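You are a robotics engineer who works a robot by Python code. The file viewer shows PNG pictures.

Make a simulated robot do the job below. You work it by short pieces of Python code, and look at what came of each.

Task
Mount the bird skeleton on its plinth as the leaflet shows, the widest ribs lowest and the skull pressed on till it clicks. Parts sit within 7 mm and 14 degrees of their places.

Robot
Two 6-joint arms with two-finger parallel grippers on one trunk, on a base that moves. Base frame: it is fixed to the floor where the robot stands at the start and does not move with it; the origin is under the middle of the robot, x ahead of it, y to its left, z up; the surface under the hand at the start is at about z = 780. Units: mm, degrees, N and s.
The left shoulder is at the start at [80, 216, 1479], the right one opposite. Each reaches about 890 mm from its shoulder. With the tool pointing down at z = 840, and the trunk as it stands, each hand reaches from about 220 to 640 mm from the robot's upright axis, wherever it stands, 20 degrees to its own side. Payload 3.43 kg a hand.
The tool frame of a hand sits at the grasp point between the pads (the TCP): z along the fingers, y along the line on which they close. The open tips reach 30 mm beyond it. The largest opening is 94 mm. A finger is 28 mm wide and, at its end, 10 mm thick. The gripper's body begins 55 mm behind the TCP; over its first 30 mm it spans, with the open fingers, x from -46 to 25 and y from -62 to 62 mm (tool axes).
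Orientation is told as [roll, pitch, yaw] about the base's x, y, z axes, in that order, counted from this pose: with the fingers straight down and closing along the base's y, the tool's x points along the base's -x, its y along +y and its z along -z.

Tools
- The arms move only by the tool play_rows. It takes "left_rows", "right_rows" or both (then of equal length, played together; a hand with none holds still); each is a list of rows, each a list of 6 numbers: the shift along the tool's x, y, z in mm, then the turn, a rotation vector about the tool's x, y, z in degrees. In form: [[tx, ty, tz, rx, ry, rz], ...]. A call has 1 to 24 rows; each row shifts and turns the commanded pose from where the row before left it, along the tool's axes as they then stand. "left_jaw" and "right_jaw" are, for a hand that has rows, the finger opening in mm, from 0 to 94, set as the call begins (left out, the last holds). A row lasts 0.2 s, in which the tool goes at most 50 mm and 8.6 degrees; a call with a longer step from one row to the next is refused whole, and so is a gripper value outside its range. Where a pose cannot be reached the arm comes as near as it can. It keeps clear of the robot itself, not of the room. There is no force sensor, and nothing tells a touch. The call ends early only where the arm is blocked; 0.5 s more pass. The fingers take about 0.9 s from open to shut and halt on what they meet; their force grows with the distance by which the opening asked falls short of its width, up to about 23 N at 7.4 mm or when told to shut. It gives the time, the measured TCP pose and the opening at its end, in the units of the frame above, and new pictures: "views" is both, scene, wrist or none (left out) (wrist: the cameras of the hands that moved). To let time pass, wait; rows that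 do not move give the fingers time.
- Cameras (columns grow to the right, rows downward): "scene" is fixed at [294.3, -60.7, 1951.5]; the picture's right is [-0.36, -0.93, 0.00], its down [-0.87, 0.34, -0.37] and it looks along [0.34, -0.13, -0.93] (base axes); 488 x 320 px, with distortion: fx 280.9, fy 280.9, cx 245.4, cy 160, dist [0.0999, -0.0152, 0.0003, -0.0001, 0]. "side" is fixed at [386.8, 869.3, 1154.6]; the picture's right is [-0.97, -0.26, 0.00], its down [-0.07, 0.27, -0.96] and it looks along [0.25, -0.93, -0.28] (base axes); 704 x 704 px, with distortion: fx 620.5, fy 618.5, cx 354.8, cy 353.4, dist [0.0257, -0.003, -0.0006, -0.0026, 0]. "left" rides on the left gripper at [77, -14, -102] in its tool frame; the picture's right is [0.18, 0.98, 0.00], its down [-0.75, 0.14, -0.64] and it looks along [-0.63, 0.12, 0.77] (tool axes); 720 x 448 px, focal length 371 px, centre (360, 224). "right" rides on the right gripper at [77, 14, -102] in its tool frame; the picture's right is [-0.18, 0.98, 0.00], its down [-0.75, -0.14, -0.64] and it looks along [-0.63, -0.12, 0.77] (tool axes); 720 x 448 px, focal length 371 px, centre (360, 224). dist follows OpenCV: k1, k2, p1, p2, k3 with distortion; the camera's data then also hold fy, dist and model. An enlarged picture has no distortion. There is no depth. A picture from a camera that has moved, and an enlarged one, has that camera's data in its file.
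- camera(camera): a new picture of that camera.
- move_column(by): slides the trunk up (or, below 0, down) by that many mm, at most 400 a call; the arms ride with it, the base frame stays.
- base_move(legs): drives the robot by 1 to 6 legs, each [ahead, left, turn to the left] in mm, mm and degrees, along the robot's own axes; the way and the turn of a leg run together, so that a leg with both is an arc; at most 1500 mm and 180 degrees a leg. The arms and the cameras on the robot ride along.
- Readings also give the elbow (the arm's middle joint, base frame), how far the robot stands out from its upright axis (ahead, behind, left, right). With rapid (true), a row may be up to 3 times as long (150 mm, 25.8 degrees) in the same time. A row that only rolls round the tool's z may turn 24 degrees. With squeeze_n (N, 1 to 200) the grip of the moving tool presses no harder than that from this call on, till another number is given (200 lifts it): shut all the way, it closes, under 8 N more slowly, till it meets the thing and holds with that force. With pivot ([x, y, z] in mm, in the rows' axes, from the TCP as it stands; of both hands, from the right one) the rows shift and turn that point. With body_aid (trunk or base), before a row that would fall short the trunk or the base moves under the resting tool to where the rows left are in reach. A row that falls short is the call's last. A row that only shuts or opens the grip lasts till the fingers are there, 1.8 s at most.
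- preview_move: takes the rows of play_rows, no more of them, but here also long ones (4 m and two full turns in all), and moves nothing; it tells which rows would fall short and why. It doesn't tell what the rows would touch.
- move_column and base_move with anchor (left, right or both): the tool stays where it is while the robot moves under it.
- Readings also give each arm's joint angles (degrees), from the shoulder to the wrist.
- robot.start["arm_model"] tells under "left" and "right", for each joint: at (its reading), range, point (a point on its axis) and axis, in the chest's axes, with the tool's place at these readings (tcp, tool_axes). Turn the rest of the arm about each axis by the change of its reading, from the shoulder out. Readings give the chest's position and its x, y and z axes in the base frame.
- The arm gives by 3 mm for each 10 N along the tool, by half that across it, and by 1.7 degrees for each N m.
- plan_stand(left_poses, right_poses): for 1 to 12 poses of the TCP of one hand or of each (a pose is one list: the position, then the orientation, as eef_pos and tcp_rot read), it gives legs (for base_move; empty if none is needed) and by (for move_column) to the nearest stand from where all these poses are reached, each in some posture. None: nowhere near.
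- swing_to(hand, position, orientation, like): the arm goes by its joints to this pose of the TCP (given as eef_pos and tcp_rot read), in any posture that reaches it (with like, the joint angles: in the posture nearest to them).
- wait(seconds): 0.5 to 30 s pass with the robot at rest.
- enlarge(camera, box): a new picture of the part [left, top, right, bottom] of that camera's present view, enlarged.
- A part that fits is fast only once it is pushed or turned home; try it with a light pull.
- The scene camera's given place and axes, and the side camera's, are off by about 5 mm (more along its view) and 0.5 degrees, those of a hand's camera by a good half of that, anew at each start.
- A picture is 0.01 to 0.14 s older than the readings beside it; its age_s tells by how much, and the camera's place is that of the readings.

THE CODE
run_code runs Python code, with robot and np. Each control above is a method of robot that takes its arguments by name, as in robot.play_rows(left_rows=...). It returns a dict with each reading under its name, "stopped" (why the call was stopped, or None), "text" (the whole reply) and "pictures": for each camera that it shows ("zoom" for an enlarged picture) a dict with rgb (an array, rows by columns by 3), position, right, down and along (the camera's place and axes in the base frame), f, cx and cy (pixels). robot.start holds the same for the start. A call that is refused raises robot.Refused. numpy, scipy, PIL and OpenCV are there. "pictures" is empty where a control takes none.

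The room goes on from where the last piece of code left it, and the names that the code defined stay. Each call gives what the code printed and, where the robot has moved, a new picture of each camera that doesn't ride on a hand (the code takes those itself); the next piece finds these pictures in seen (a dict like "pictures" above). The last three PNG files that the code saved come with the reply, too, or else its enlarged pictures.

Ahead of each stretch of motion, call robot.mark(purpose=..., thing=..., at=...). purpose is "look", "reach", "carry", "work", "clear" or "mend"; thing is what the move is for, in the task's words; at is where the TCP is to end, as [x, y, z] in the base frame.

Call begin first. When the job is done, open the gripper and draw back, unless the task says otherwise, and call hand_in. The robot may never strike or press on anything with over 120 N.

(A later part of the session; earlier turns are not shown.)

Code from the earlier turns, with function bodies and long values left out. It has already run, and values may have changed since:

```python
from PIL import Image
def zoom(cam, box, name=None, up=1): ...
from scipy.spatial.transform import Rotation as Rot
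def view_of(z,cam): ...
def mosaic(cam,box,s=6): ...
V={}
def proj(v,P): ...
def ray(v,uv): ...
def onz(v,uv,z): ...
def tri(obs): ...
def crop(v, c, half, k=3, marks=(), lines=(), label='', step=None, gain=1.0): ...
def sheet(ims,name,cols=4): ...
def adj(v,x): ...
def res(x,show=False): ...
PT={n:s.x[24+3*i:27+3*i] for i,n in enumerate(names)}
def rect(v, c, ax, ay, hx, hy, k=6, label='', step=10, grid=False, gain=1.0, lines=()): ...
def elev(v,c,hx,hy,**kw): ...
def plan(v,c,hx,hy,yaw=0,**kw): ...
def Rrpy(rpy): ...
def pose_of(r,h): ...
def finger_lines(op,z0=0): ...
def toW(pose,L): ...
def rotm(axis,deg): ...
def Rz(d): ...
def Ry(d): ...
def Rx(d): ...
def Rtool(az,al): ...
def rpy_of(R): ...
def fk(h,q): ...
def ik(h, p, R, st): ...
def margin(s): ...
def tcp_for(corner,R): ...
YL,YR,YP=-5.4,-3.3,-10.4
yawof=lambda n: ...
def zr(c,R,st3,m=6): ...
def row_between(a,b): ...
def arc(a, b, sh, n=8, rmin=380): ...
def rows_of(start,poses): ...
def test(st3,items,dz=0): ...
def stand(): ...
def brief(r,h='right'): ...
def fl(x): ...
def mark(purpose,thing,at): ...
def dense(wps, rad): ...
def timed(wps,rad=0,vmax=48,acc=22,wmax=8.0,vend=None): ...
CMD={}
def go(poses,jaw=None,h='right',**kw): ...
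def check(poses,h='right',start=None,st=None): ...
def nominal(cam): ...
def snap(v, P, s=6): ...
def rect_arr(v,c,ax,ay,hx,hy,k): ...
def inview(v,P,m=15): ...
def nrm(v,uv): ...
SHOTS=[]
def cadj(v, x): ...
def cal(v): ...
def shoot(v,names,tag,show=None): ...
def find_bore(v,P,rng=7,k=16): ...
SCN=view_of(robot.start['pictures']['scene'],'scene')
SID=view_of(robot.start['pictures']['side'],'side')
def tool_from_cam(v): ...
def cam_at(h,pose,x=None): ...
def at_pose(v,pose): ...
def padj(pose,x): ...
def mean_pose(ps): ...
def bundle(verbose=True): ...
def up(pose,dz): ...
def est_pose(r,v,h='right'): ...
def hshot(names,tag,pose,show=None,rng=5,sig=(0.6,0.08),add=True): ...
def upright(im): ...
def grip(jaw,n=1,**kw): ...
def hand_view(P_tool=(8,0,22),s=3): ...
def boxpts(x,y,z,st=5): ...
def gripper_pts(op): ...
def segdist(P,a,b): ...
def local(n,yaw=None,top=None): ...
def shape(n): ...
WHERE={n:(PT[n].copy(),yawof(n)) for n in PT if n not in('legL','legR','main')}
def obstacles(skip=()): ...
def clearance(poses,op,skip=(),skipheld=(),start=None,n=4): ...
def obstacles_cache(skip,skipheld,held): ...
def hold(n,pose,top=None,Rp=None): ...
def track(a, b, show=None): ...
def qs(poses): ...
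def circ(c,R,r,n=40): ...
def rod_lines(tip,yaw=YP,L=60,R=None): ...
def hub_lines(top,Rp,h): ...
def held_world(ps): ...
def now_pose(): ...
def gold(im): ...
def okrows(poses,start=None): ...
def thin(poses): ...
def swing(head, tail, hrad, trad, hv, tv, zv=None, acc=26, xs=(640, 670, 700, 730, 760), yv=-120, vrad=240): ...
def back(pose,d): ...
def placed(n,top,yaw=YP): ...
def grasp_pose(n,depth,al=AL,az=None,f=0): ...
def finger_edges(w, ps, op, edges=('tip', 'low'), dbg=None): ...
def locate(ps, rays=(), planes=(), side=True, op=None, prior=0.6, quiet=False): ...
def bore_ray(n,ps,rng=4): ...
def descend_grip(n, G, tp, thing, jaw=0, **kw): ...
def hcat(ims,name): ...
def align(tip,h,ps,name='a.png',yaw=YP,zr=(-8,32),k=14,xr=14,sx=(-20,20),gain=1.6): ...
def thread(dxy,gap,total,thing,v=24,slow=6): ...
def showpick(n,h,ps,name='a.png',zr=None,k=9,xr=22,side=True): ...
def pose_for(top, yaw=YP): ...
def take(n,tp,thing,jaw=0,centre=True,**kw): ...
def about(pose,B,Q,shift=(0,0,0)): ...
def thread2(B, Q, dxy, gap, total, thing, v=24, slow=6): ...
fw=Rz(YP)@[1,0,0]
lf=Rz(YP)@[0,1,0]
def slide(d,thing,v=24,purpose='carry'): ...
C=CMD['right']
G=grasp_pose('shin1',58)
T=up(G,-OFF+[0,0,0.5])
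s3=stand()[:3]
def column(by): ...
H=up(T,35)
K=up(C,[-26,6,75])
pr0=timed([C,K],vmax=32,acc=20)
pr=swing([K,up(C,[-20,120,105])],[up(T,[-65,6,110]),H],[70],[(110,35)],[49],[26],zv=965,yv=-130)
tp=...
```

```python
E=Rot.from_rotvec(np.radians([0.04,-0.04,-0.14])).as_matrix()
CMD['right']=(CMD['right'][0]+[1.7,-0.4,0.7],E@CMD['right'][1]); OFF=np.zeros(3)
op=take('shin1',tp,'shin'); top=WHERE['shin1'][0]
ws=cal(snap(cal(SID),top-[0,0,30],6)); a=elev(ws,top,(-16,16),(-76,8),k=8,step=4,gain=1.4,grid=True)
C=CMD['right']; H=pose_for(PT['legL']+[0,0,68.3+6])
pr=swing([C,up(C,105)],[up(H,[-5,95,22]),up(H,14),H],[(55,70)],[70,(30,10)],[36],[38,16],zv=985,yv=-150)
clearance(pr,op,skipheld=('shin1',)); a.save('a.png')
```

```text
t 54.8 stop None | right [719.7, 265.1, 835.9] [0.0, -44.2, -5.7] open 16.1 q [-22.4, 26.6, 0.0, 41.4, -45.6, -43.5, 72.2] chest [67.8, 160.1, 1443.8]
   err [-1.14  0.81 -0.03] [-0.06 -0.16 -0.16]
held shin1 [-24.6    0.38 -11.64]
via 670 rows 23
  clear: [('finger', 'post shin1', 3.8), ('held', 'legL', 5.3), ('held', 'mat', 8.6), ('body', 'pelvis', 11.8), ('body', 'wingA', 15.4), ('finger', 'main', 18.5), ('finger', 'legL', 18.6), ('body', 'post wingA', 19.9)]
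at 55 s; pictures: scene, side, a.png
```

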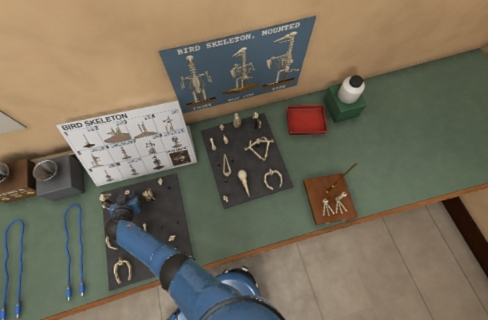

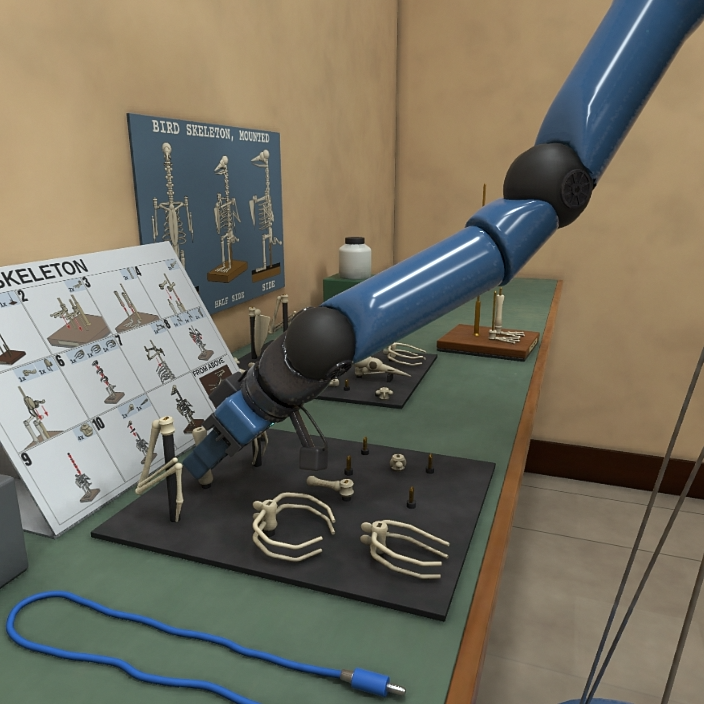

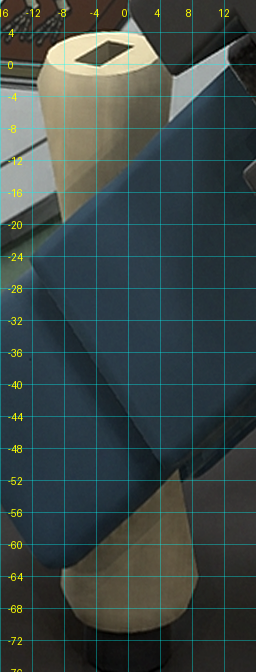

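```python
tip=PT['legL']; H=about(pose_for(tip+[0,0,68.3+6]),tip+[0,0,6],rotm(lf,-3.5))
pr=swing([C,up(C,105)],[up(H,[-5,95,22]),up(H,14),H],[(55,70)],[70,(30,10)],[36],[38,16],zv=985,yv=-150)
mark('carry','shin',H[0]); r=go(pr); ps=now_pose()
def ends(tip,ps,zs,name='a.png',yaw=YP,xr=13,k=14,gain=1.5,sh=3,zc=25):
    rl=[(l,(0,255,0)) for l in rod_lines(tip,yaw)]
    ws=cal(snap(cal(SID),tip+[0,0,zc])); ims=[]
    for z in zs:
        wh=at_pose(snap(cam_at('right',ps),tip+[0,0,np.mean(z)],5),ps); ims.append(elev(wh,tip,(-xr,xr),z,k=k,step=2,gain=gain,grid=True,lines=rl,label='hand'))
    ims+=[elev(ws,tip,(-xr,xr),z,k=k,step=2,gain=gain,grid=True,lines=rl,label='side') for z in zs]
    hcat(ims,name)
ends(tip,ps,((-5,21),(54,80)))
```

```text
via 700 rows 23
t 59.7 stop None | right [417.3, -458.3, 959.7] [0.3, -47.5, -10.8] open 15.9 q [98.7, 8.9, 0.0, 88.9, 44.9, -81.9, -71.2] chest [68.5, 159.9, 1443.8]
   err [0.17 0.22 0.76] [ 0.15  0.01 -0.04]
  reading [0.17 0.22 0.76] camera [0.26 0.27 0.73] rot [ 0.15  0.01 -0.04] [ 0.15 -0.01 -0.08]
at 60 s; pictures: scene, side, a.png
```

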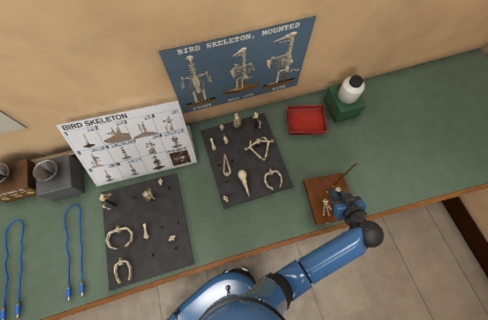

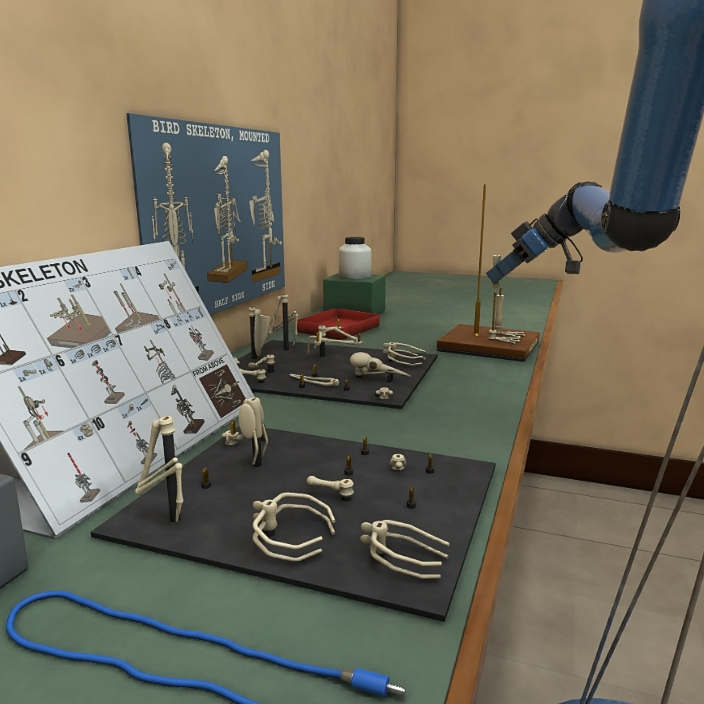

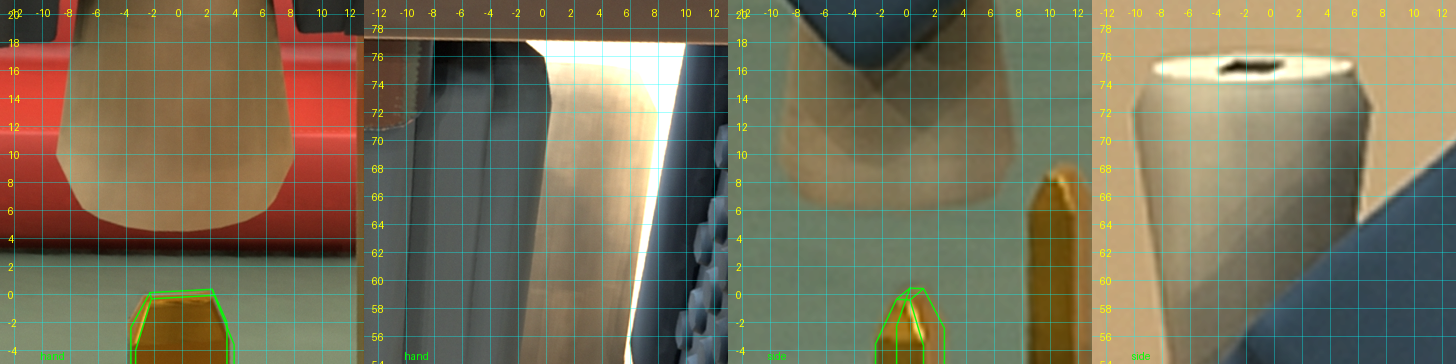

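```python
thread2(tip+[0.5,0,7],rotm(lf,-0.7),(-0.55*fw-0.25*lf)[:2],7,93.3,'shin')
ps=now_pose(); ws=cal(snap(cal(SID),tip-[0,0,50])); b0=np.r_[tip[:2],824.8]
elev(ws,b0,(-25,25),(-25,90),k=5,step=4,gain=1.5).save('a.png')
```

```text
t 62.0 stop None | right [416.7, -459.6, 866.3] [0.1, -48.2, -10.5] open 15.8 q [99.1, 11.0, 0.0, 69.0, 48.9, -69.7, -85.3] chest [68.8, 160.1, 1443.8]
   err [ 0.65 -1.02  0.82] [0.02 0.03 0.11]
  reading [ 0.65 -1.02  0.82] camera [ 0.32  0.14 -0.23] rot [0.02 0.03 0.11] [0.03 0.2  0.04]
at 62 s; pictures: scene, side, a.png
```

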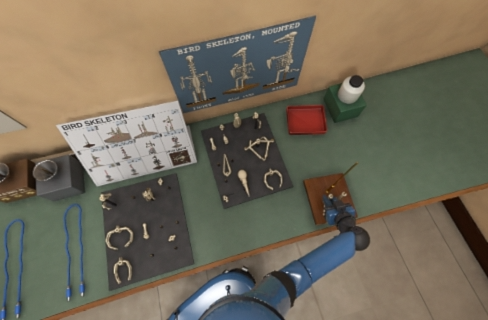

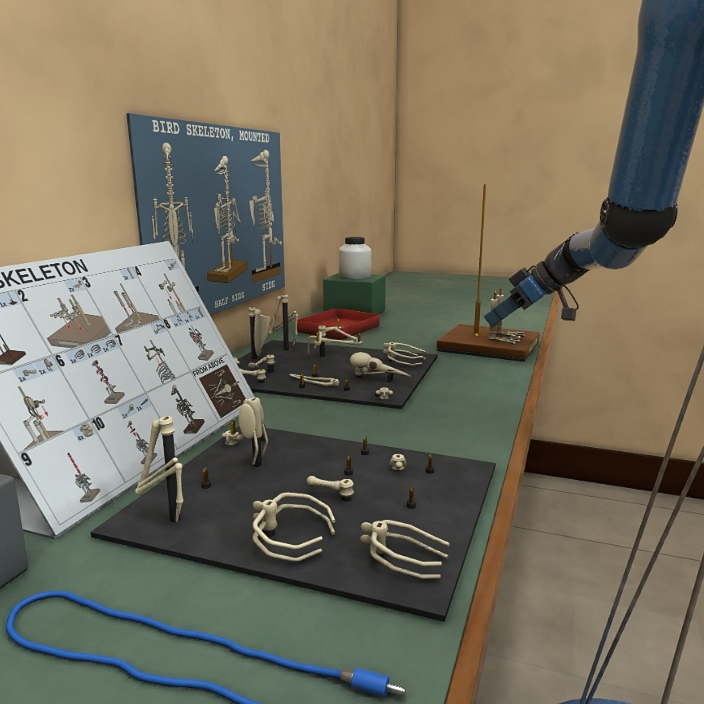

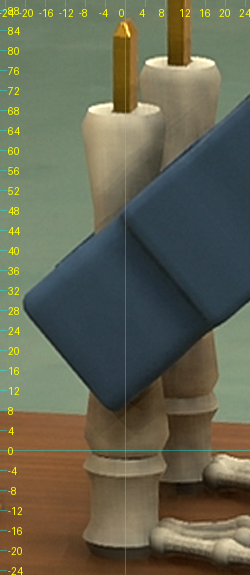

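```python
def release(n,thing,top,K,jaw=36,yaw=YP,via=None,v=32,skip=()):
    placed(n,top,yaw); C=CMD['right']
    pr=[C]*4+timed([C]+(via or [])+[K],rad=15,vmax=v,acc=20); ok,t=okrows(pr); assert ok,t
    clearance(pr[3:],jaw,skip=skip); mark('clear',thing,K[0]); return go(pr,jaw=jaw)
C=CMD['right']; K=up(C,[-30,8,70]); release('shin1','shin',np.r_[PT['legL'][:2],892.7],K)
G=grasp_pose('thigh2',16); H=up(G,32)
pr=swing([K,up(K,[20,90,10])],[up(G,[-35,0,85]),H],[70],[(90,30)],[49],[26],zv=950,yv=-230,xs=(600,640,680))
clearance(pr+[G],36)
mark('reach','thigh',H[0]); r=go(pr); ps=now_pose(); tp=locate(ps); showpick('thigh2',16.6,tp,k=14)
```

```text
clear: [('finger', 'shin2', 8.3), ('finger', 'shin1', 8.7), ('finger', 'legR', 13.3), ('finger', 'legL', 13.3), ('finger', 'foot1', 15.8), ('finger', 'main', 19.9), ('finger', 'foot2', 20.6)]
t 64.5 stop None | right [387.0, -451.1, 936.9] [0.1, -48.2, -10.5] open 36.1 q [103.1, 7.0, 0.0, 87.0, 46.7, -82.0, -77.3] chest [68.6, 159.5, 1443.8]
   err [ 0.95 -0.52  1.42] [0.02 0.03 0.11]
via None rows 16
  clear: [('finger', 'mat', 6.6), ('finger', 'thigh2', 9.5), ('finger', 'post thigh2', 14.0), ('finger', 'legL', 18.5), ('finger', 'tail', 23.4), ('finger', 'jaw', 24.4)]
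t 68.2 stop None | right [808.9, -112.6, 857.6] [-0.2, -44.3, -3.3] open 36.1 q [27.0, 21.2, 0.0, 54.5, 8.5, -31.8, -12.1] chest [68.6, 159.8, 1443.8]
   err [-0.69  1.25  0.42] [-0.16 -0.29 -0.14]
  reading [-0.69  1.25  0.42] camera [-0.4   1.87  0.24] rot [-0.16 -0.29 -0.14] [-0.18 -0.29 -0.16]
  side edges [('tip', -0.05, 0.06), ('low', -0.25, 0.09)]
  located: from estimate [ 0.12 -0.02  0.18] from command [-0.24  1.02  0.4 ] misfit 0.3
at 68 s; pictures: scene, side, a.png
```

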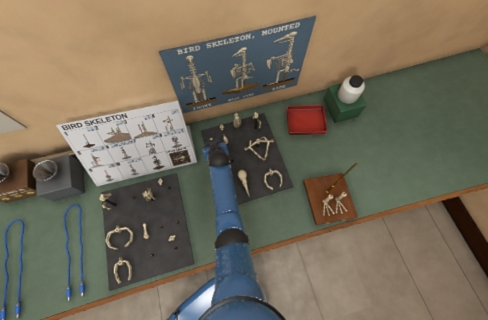

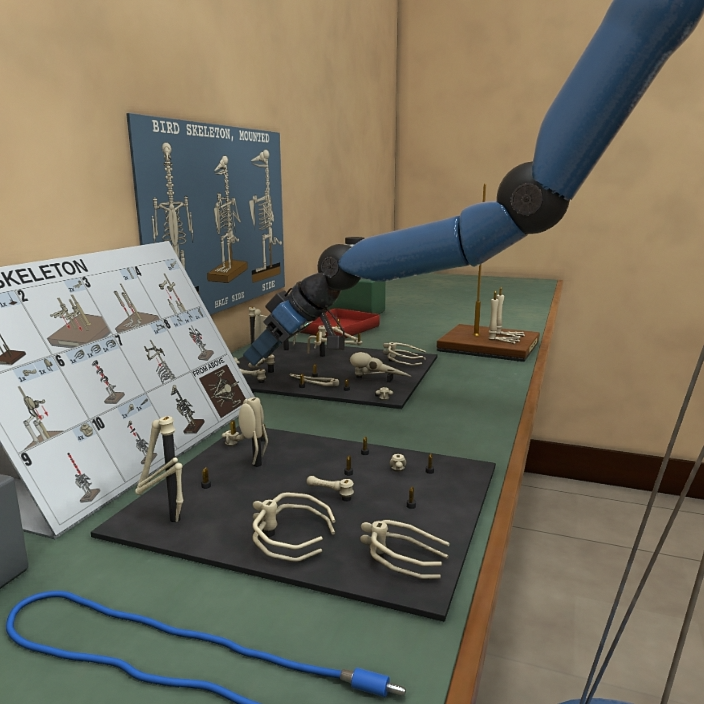

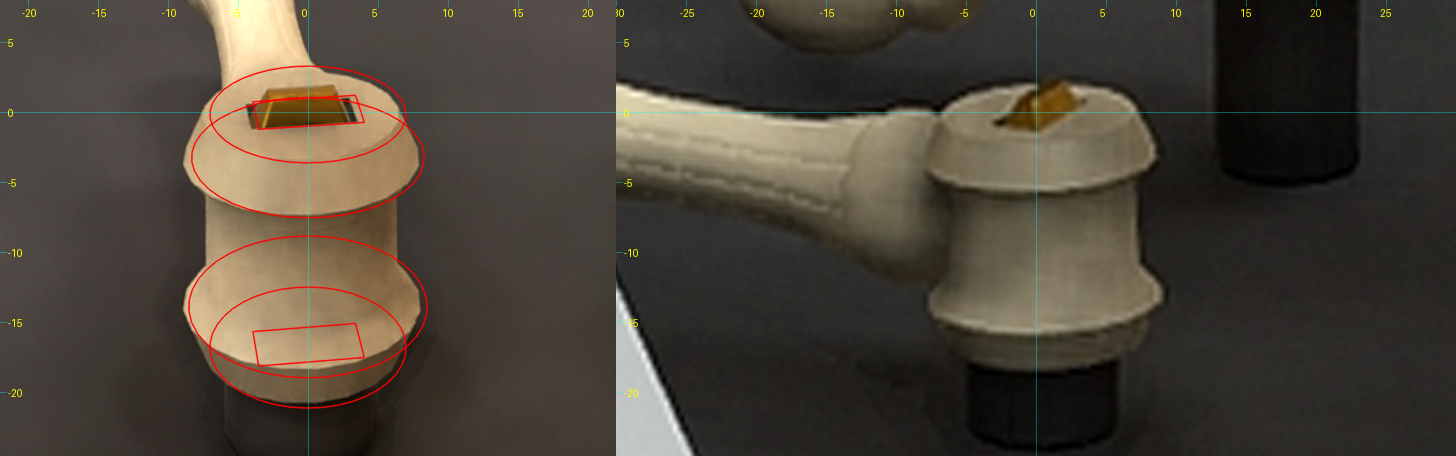

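```python
def down_take(n,G,tp,thing,jaw=0,centre=True,**kw):
    off=tp[0]-CMD['right'][0]; C=CMD['right']; T=(G[0]-off,G[1]); hgt=C[0][2]-T[0][2]
    pr=timed([C,up(T,hgt*.55),T],rad=8,vmax=16,acc=9); mark('reach',thing,G[0]); go(pr)
    a=hand_view(); op=take(n,G,thing,jaw,centre,**kw); b=hand_view()
    sheet([upright(Image.fromarray(x['rgb'])) for x in (a,b)],'b.png'); return op,b
op,post=down_take('thigh2',G,up(tp,[0,-0.5,0]),'thigh')
tip=PT['legR']; C=CMD['right']; H=about(pose_for(tip+[0,0,16.6+6]),tip+[0,0,6],rotm(lf,-1.2))
pr=swing([C,up(C,85)],[up(H,[-22,130,25]),up(H,-28*fw+[0,0,16]),H],[(45,70)],[80,(30,20)],[32],[38,18],zv=965,yv=-230,xs=(600,640,680))
clearance(pr,op,skipheld=('thigh2',))
```

```text
t 69.3 stop None | right [809.8, -114.1, 826.0] [-0.2, -44.3, -3.3] open 36.1 q [27.1, 25.1, 0.0, 41.8, 11.6, -23.2, -15.5] chest [68.6, 159.8, 1443.8]
   err [-0.03  0.27  1.22] [-0.16 -0.29 -0.14]
t 70.3 stop None | right [808.7, -113.3, 826.8] [0.0, -43.8, -3.4] open 14.8 q [27.1, 25.0, 0.0, 42.3, 11.4, -24.2, -15.3] chest [68.6, 159.8, 1443.8]
   err [-1.13  1.07  2.02] [ 0.01  0.2  -0.1 ]
held thigh2 [ 2.89 -0.   18.49]
via None rows 19
  clear: [('finger', 'post thigh2', 2.9), ('held', 'legR', 5.3), ('held', 'mat', 8.6), ('finger', 'legR', 8.6), ('finger', 'mat', 9.4), ('held', 'main', 16.6), ('finger', 'main', 20.3), ('held', 'shin2', 20.5)]
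at 70 s; pictures: scene, side, b.png
```

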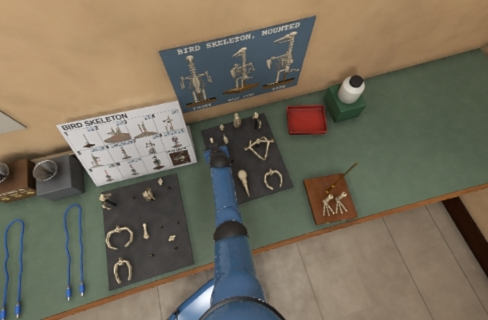

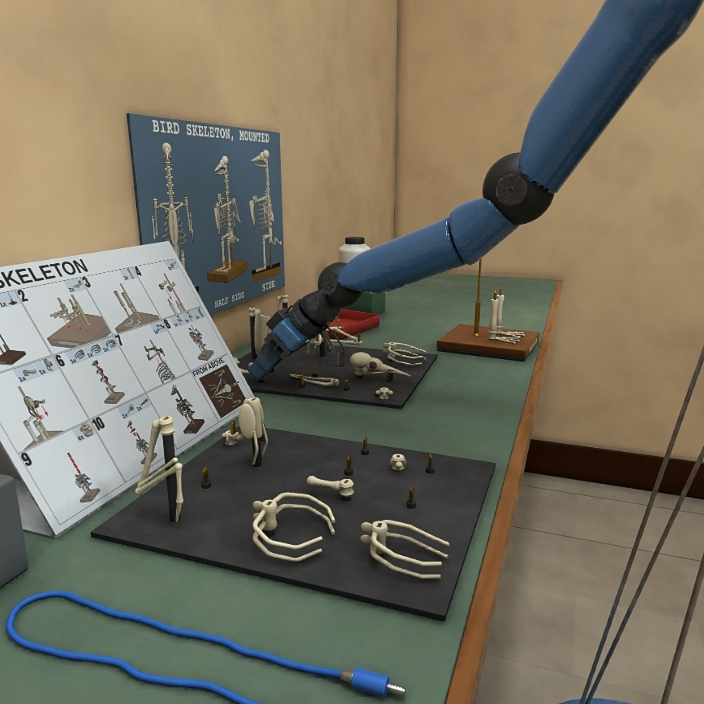

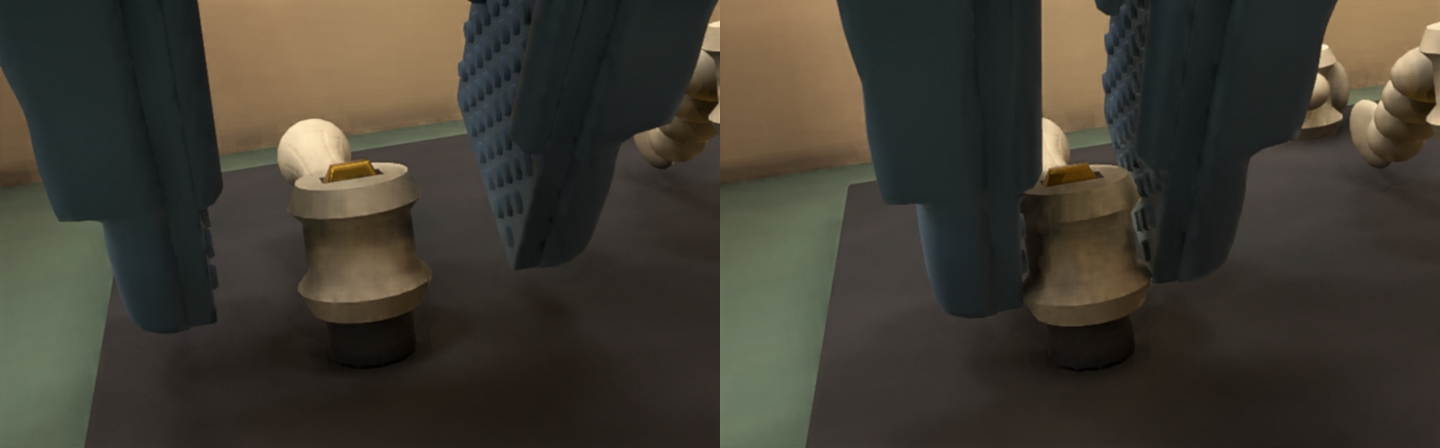

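```python
mark('carry','thigh',H[0]); r=go(pr); ps=now_pose()
tp,e,wh,ws=align(tip,16.6,ps,sx=(-50,16),zr=(-8,28))
sheet([upright(Image.fromarray(x['rgb'])) for x in (post,hand_view())],'b.png')
```

```text
t 74.5 stop None | right [410.5, -509.8, 949.9] [0.2, -45.2, -10.6] open 14.8 q [100.0, 17.6, 0.0, 76.4, 43.4, -80.7, -74.7] chest [68.8, 159.5, 1443.8]
   err [ 2.02 -0.04  1.44] [ 0.14 -0.03 -0.06]
  reading [ 2.02 -0.04  1.44] camera [ 1.01 -1.69  1.66] rot [ 0.14 -0.03 -0.06] [ 0.09 -0.   -0.08]
  side edges [('tip', -1.05, 0.15), ('low', -0.05, 0.38)]
  located: from estimate [-0.57 -0.33  0.57] from command [ 0.44 -0.9   1.61] misfit 1.0
  bottom of the bore from the tip [ 0.44 -0.87  7.61] tilt [-1.19  0.14]
at 75 s; pictures: scene, side, a.png, b.png
```

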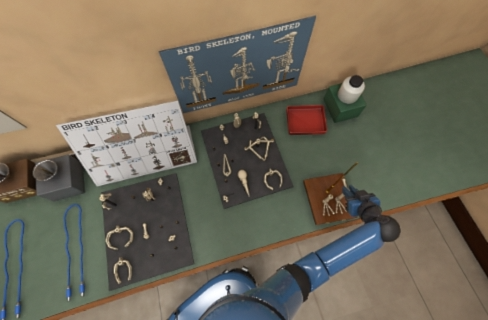

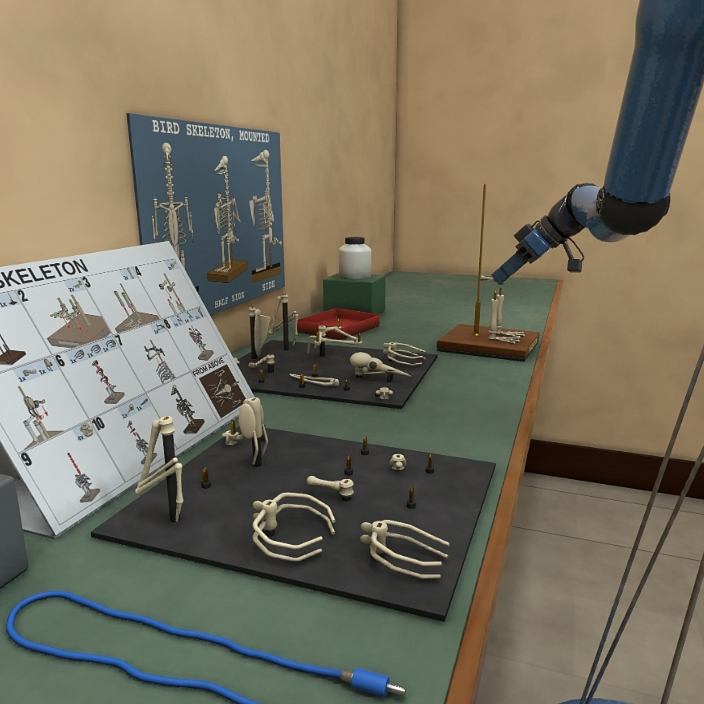

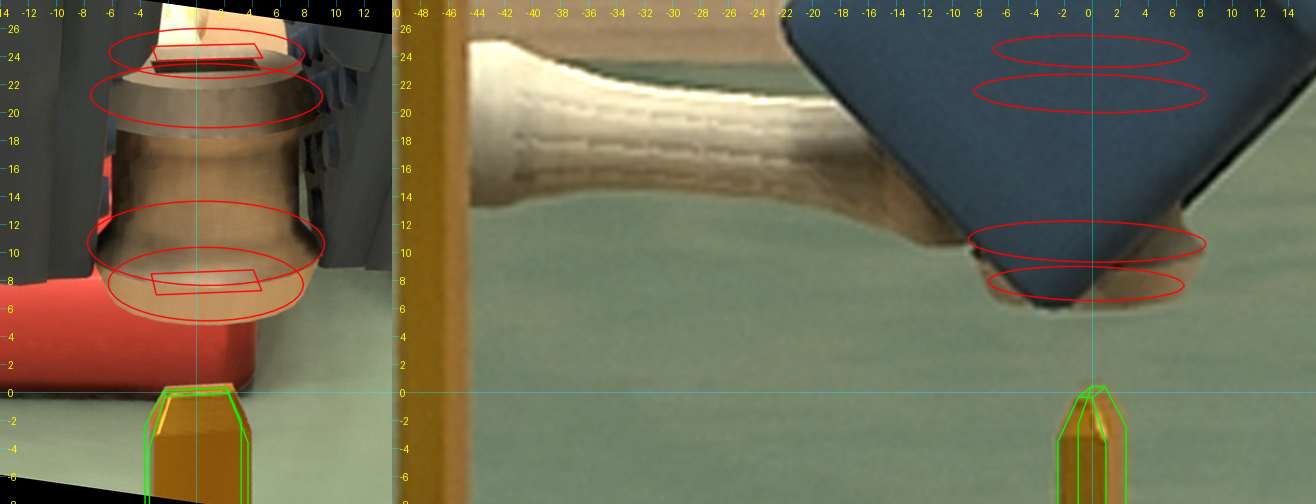

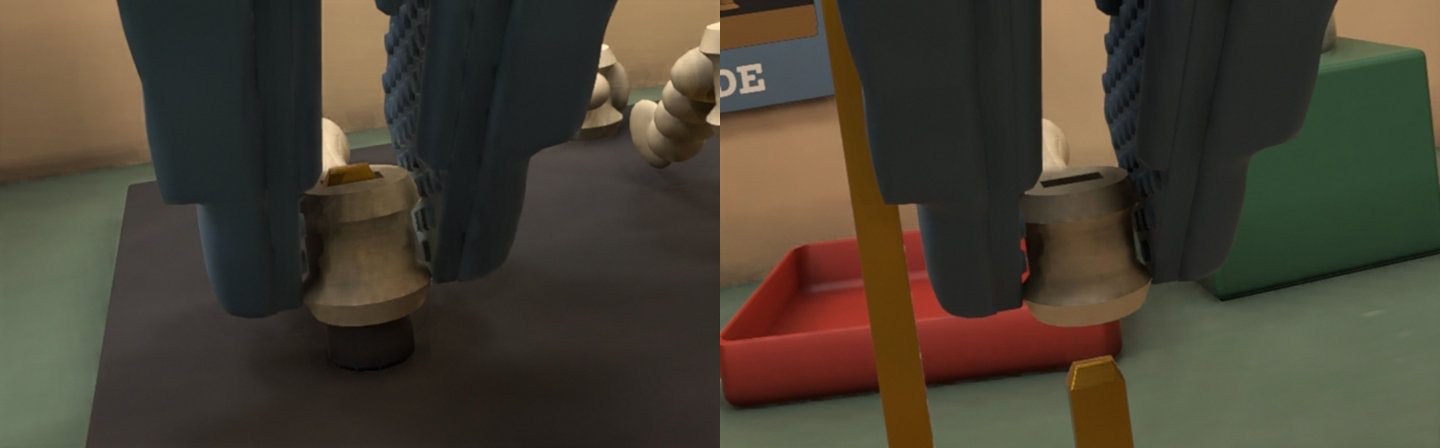

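```python
def solve_xy(tip,ps,uh,us,cam2=None):
    # uh, us: how far the part's bore lies to the right of the rod in the hand and the side picture; gives the shift that centres it
    A=[]
    for c in (cam_at('right',ps)['p'],cal(SID)['p'] if cam2 is None else cam2):
        d=tip-c; d[2]=0; d/=np.linalg.norm(d); A.append(np.cross(d,[0,0,1.])[:2])
    x=-np.linalg.solve(np.array(A),[uh,us]); print('  shift',x); return x
thread2(tip+[0,0,7],np.eye(3),solve_xy(tip,tp,0.55,-0.3),7,25.2,'thigh',v=10)
ws=cal(snap(cal(SID),tip)); a=elev(ws,tip,(-50,25),(-35,15),k=8,step=5,gain=1.5); hcat([a,upright(Image.fromarray(hand_view()['rgb']))],'a.png')
```

```text
shift [-0.32  0.67]
t 75.8 stop None | right [409.8, -511.1, 924.8] [0.2, -45.3, -10.5] open 14.8 q [100.1, 17.9, 0.0, 71.4, 44.2, -77.3, -78.1] chest [68.6, 159.7, 1443.8]
   err [ 1.64 -2.01  1.54] [ 0.12 -0.12  0.04]
at 76 s; pictures: scene, side, a.png
```

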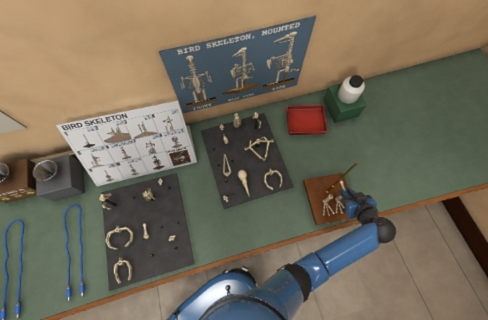

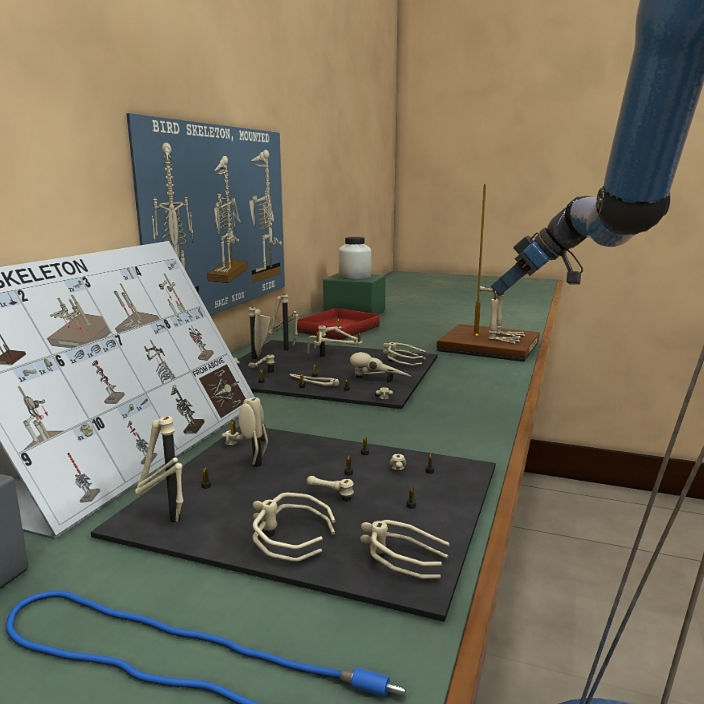

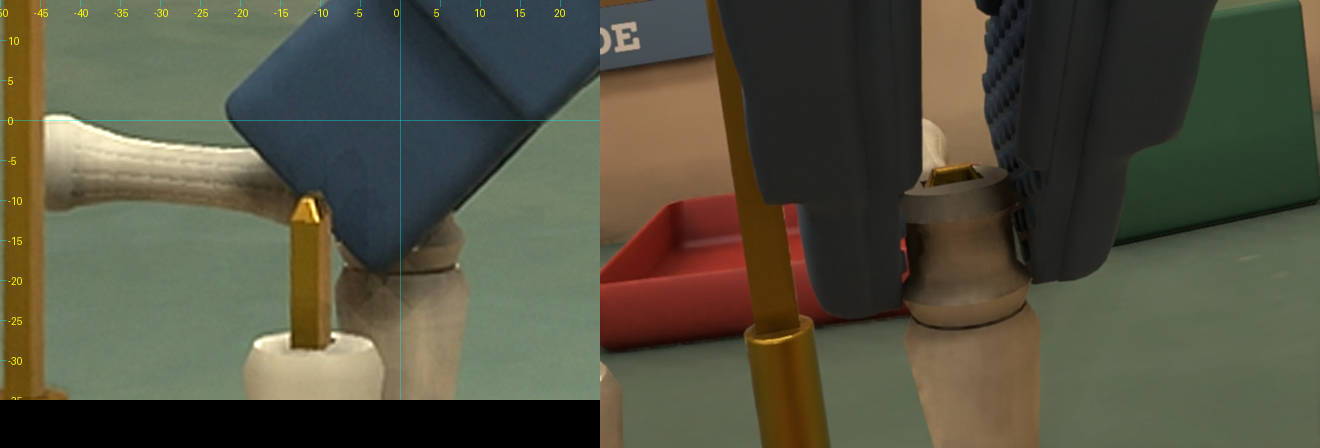

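```python
def rebase(d,rv=(0,0,0)): CMD['right']=(CMD['right'][0]+np.asarray(d,float),Rot.from_rotvec(np.radians(rv)).as_matrix()@CMD['right'][1])
rebase([0.8,-0.9,1.4],[0.06,0,-0.03])
C=CMD['right']; K=up(C,[-22,6,45]); release('thigh2','thigh',np.r_[PT['legR'][:2],909.3],K)
G=grasp_pose('thigh1',16.5); H=up(G,32)
pr=swing([K,up(K,[5,110,5])],[up(G,[0,0,85]),H],[70],[(80,30)],[49],[26],zv=950,yv=-130)
clearance(pr+[G],36)
if len(pr)<=24:
    mark('reach','thigh',H[0]); r=go(pr); ps=now_pose(); tp=locate(ps); showpick('thigh1',16.6,tp,k=14)
```

```text
clear: [('finger', 'thigh2', 9.4), ('finger', 'shin2', 11.4), ('finger', 'legR', 14.2), ('finger', 'shin1', 17.2), ('finger', 'main', 18.1), ('finger', 'legL', 20.1)]
t 78.3 stop None | right [388.2, -503.0, 970.3] [0.1, -45.3, -10.6] open 35.5 q [102.7, 16.0, 0.0, 82.0, 43.6, -85.5, -73.8] chest [68.6, 159.6, 1443.8]
   err [1.24 0.99 0.64] [-0.01 -0.11 -0.1 ]
via 700 rows 22
  clear: [('finger', 'mat', 6.1), ('finger', 'thigh1', 9.5), ('finger', 'post thigh1', 14.0), ('finger', 'ribW', 20.1)]
t 83.1 stop None | right [546.8, 251.3, 856.2] [-0.3, -44.0, -5.4] open 35.5 q [-39.0, 0.2, 0.0, 82.3, -42.4, -65.2, 73.9] chest [68.6, 159.8, 1443.8]
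   err [-1.25  0.92 -0.54] [-0.21  0.02 -0.21]
  reading [-1.25  0.92 -0.54] camera [-0.69  1.1  -1.59] rot [-0.21  0.02 -0.21] [-0.23  0.07 -0.22]
  side edges [('tip', -0.7, 0.03), ('low', 0.95, 0.18)]
  located: from estimate [-0.96 -0.2  -0.19] from command [-1.6   0.48 -0.9 ] misfit 1.6
at 83 s; pictures: scene, side, a.png
```

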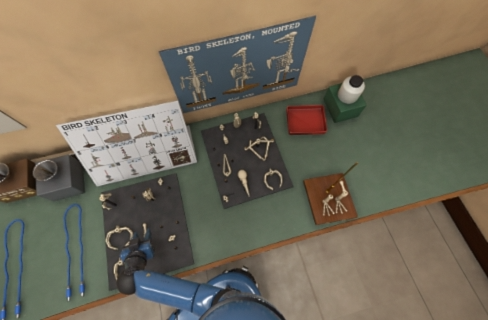

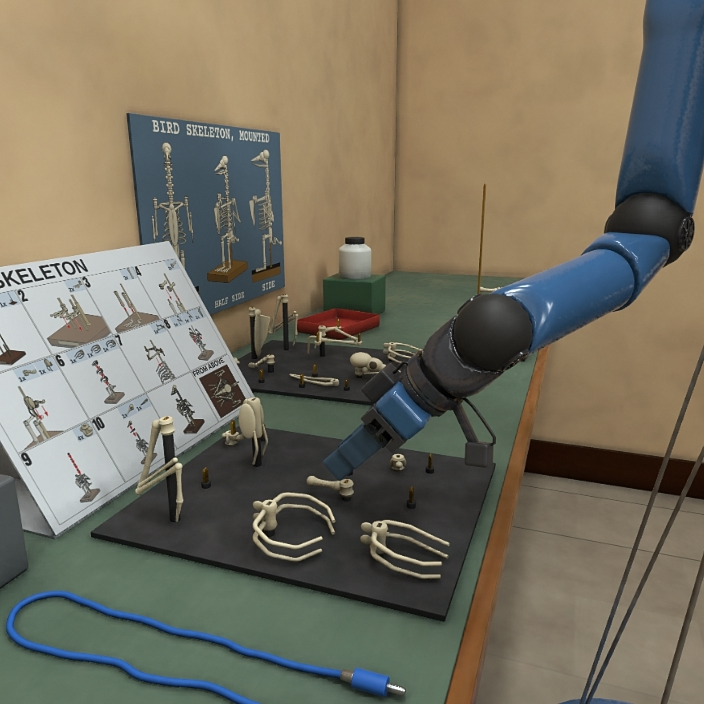

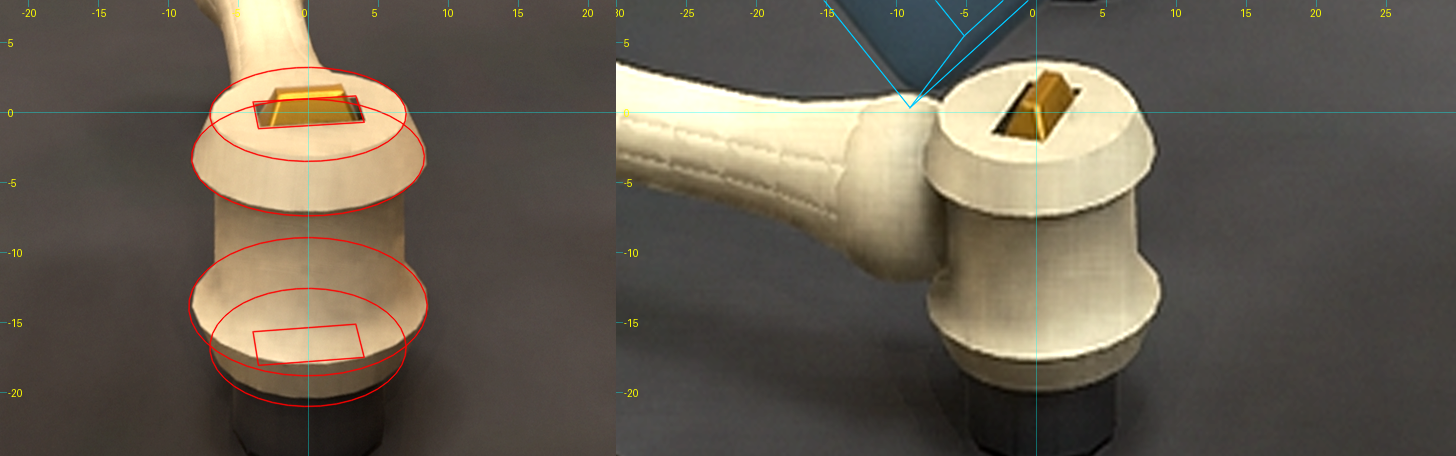

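```python
op,post=down_take('thigh1',G,tp,'thigh')
tip=PT['legL']; C=CMD['right']; H=about(pose_for(tip+[0,0,16.6+6]),tip+[0,0,6],rotm(lf,-0.8))
pr=swing([C,up(C,85)],[up(H,[-5,110,25]),up(H,-8*fw+[0,0,16]),H],[(45,70)],[80,(30,10)],[32],[38,18],zv=965,yv=-130)
clearance(pr,op,skipheld=('thigh1',))
if 13.5<op<16.5 and len(pr)<=24:
    mark('carry','thigh',H[0]); r=go(pr); ps=now_pose()
    tp,e,wh,ws=align(tip,16.6,ps,sx=(-50,16),zr=(-8,28))
```

```text
t 84.4 stop None | right [548.0, 250.4, 824.2] [-0.3, -44.0, -5.4] open 35.5 q [-38.7, 1.8, 0.0, 74.7, -44.4, -60.6, 78.2] chest [68.5, 159.9, 1443.8]
   err [-1.65  0.5  -1.44] [-0.21  0.02 -0.21]
t 85.1 stop None | right [548.1, 250.4, 823.9] [-0.3, -44.0, -5.4] open 14.8 q [-38.7, 1.8, 0.0, 74.6, -44.4, -60.5, 78.3] chest [68.5, 159.9, 1443.8]
   err [-1.55  0.5  -1.74] [-0.21  0.02 -0.21]
held thigh1 [ 2.54 -0.   18.13]
via 730 rows 23
  clear: [('finger', 'post thigh1', 3.1), ('held', 'legL', 5.3), ('finger', 'legL', 8.2), ('held', 'mat', 9.8), ('finger', 'mat', 10.1), ('held', 'main', 16.3), ('finger', 'main', 20.0), ('held', 'shin1', 20.9)]
t 90.1 stop None | right [417.7, -459.4, 948.2] [0.0, -44.8, -10.4] open 14.8 q [97.8, 9.2, 0.0, 87.8, 42.2, -81.5, -71.0] chest [68.7, 159.9, 1443.8]
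   err [-0.39 -0.66  0.17] [-0. -0. -0.]
  reading [-0.39 -0.66  0.17] camera [ 0.49  1.02 -0.41] rot [-0. -0. -0.] [ 0.    0.08 -0.02]
  side edges [('tip', -1.45, 0.09), ('low', 0.2, 0.44)]
  located: from estimate [-0.93 -0.45  0.67] from command [-0.9  -0.33  0.59] misfit 1.5
  bottom of the bore from the tip [-0.91 -0.33  6.59] tilt [-0.76  0.14]
at 90 s; pictures: scene, side, b.png, a.png
```

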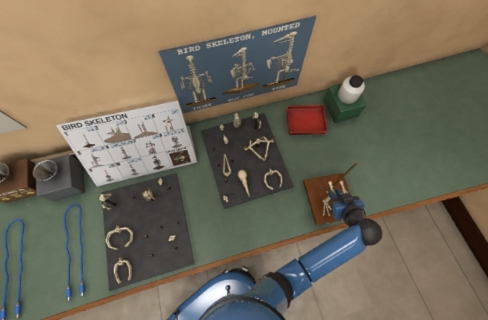

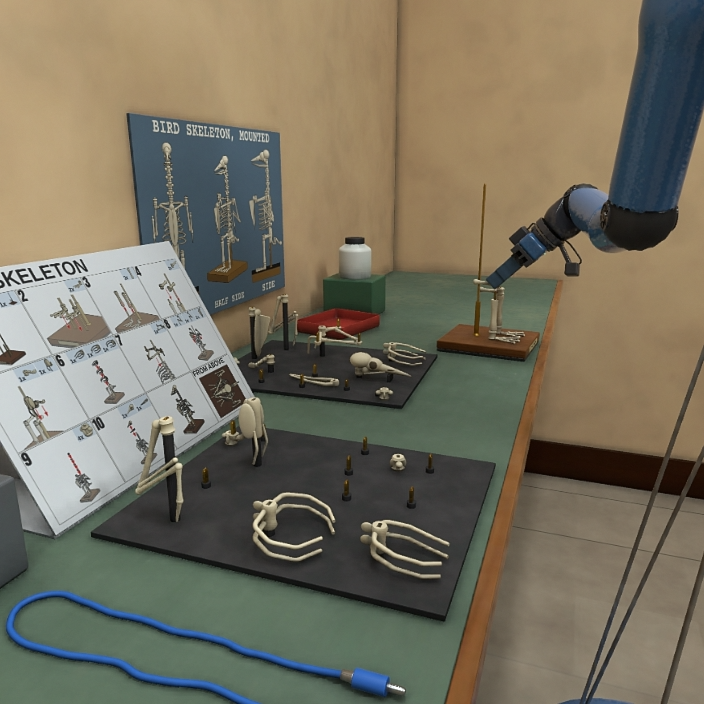

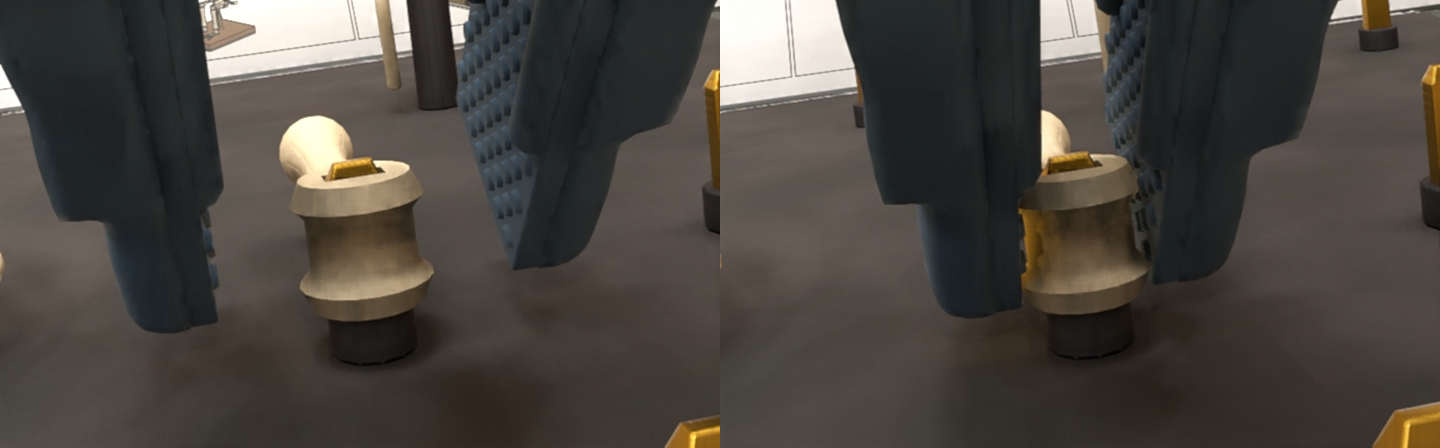

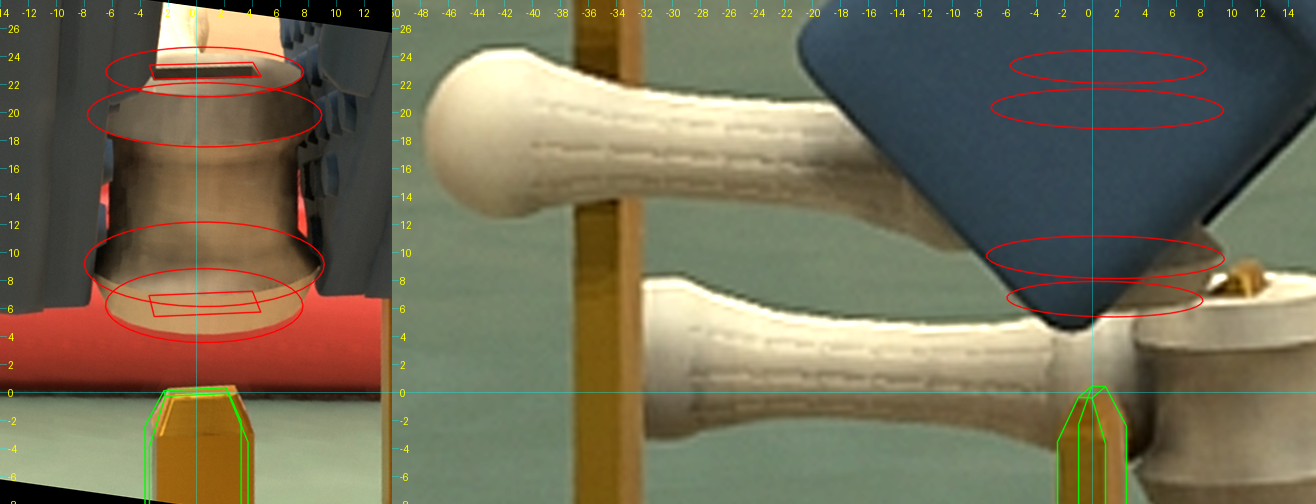

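```python
thread2(tip+[0,0,6.7],np.eye(3),solve_xy(tip,tp,0.2,1.0),6.7,24.9,'thigh',v=10)
a=upright(Image.fromarray(hand_view()['rgb']))
top=WHERE['pelvis'][0]
ws=cal(snap(cal(SID),top-[0,0,35],6)); wc=cal(snap(cal(SCN),top-[0,0,35],6)); V['sidepel']=ws; V['scpel']=wc
wl=at_pose(V['l1pelvis'],[s for s in SHOTS if s['tag']=='l1'][0]['pose'])
hcat([a,crop(ws,proj(ws,top-[-10,0,40]),(170,260),k=1.2,step=50,gain=1.3),crop(wc,proj(wc,top-[0,0,35]),(55,55),k=6,step=10,gain=1.3)],'a.png')
crop(wl,(360,224),(360,224),k=1.5,step=50,gain=1.2).save('b.png')
```

```text
shift [ 1.  -0.1]
t 91.2 stop None | right [418.7, -459.4, 923.9] [0.0, -44.8, -10.4] open 14.8 q [97.7, 9.4, 0.0, 83.2, 42.7, -78.1, -73.9] chest [68.4, 159.7, 1443.8]
   err [-0.4  -0.56  0.77] [-0. -0. -0.]
at 91 s; pictures: scene, side, a.png, b.png
```

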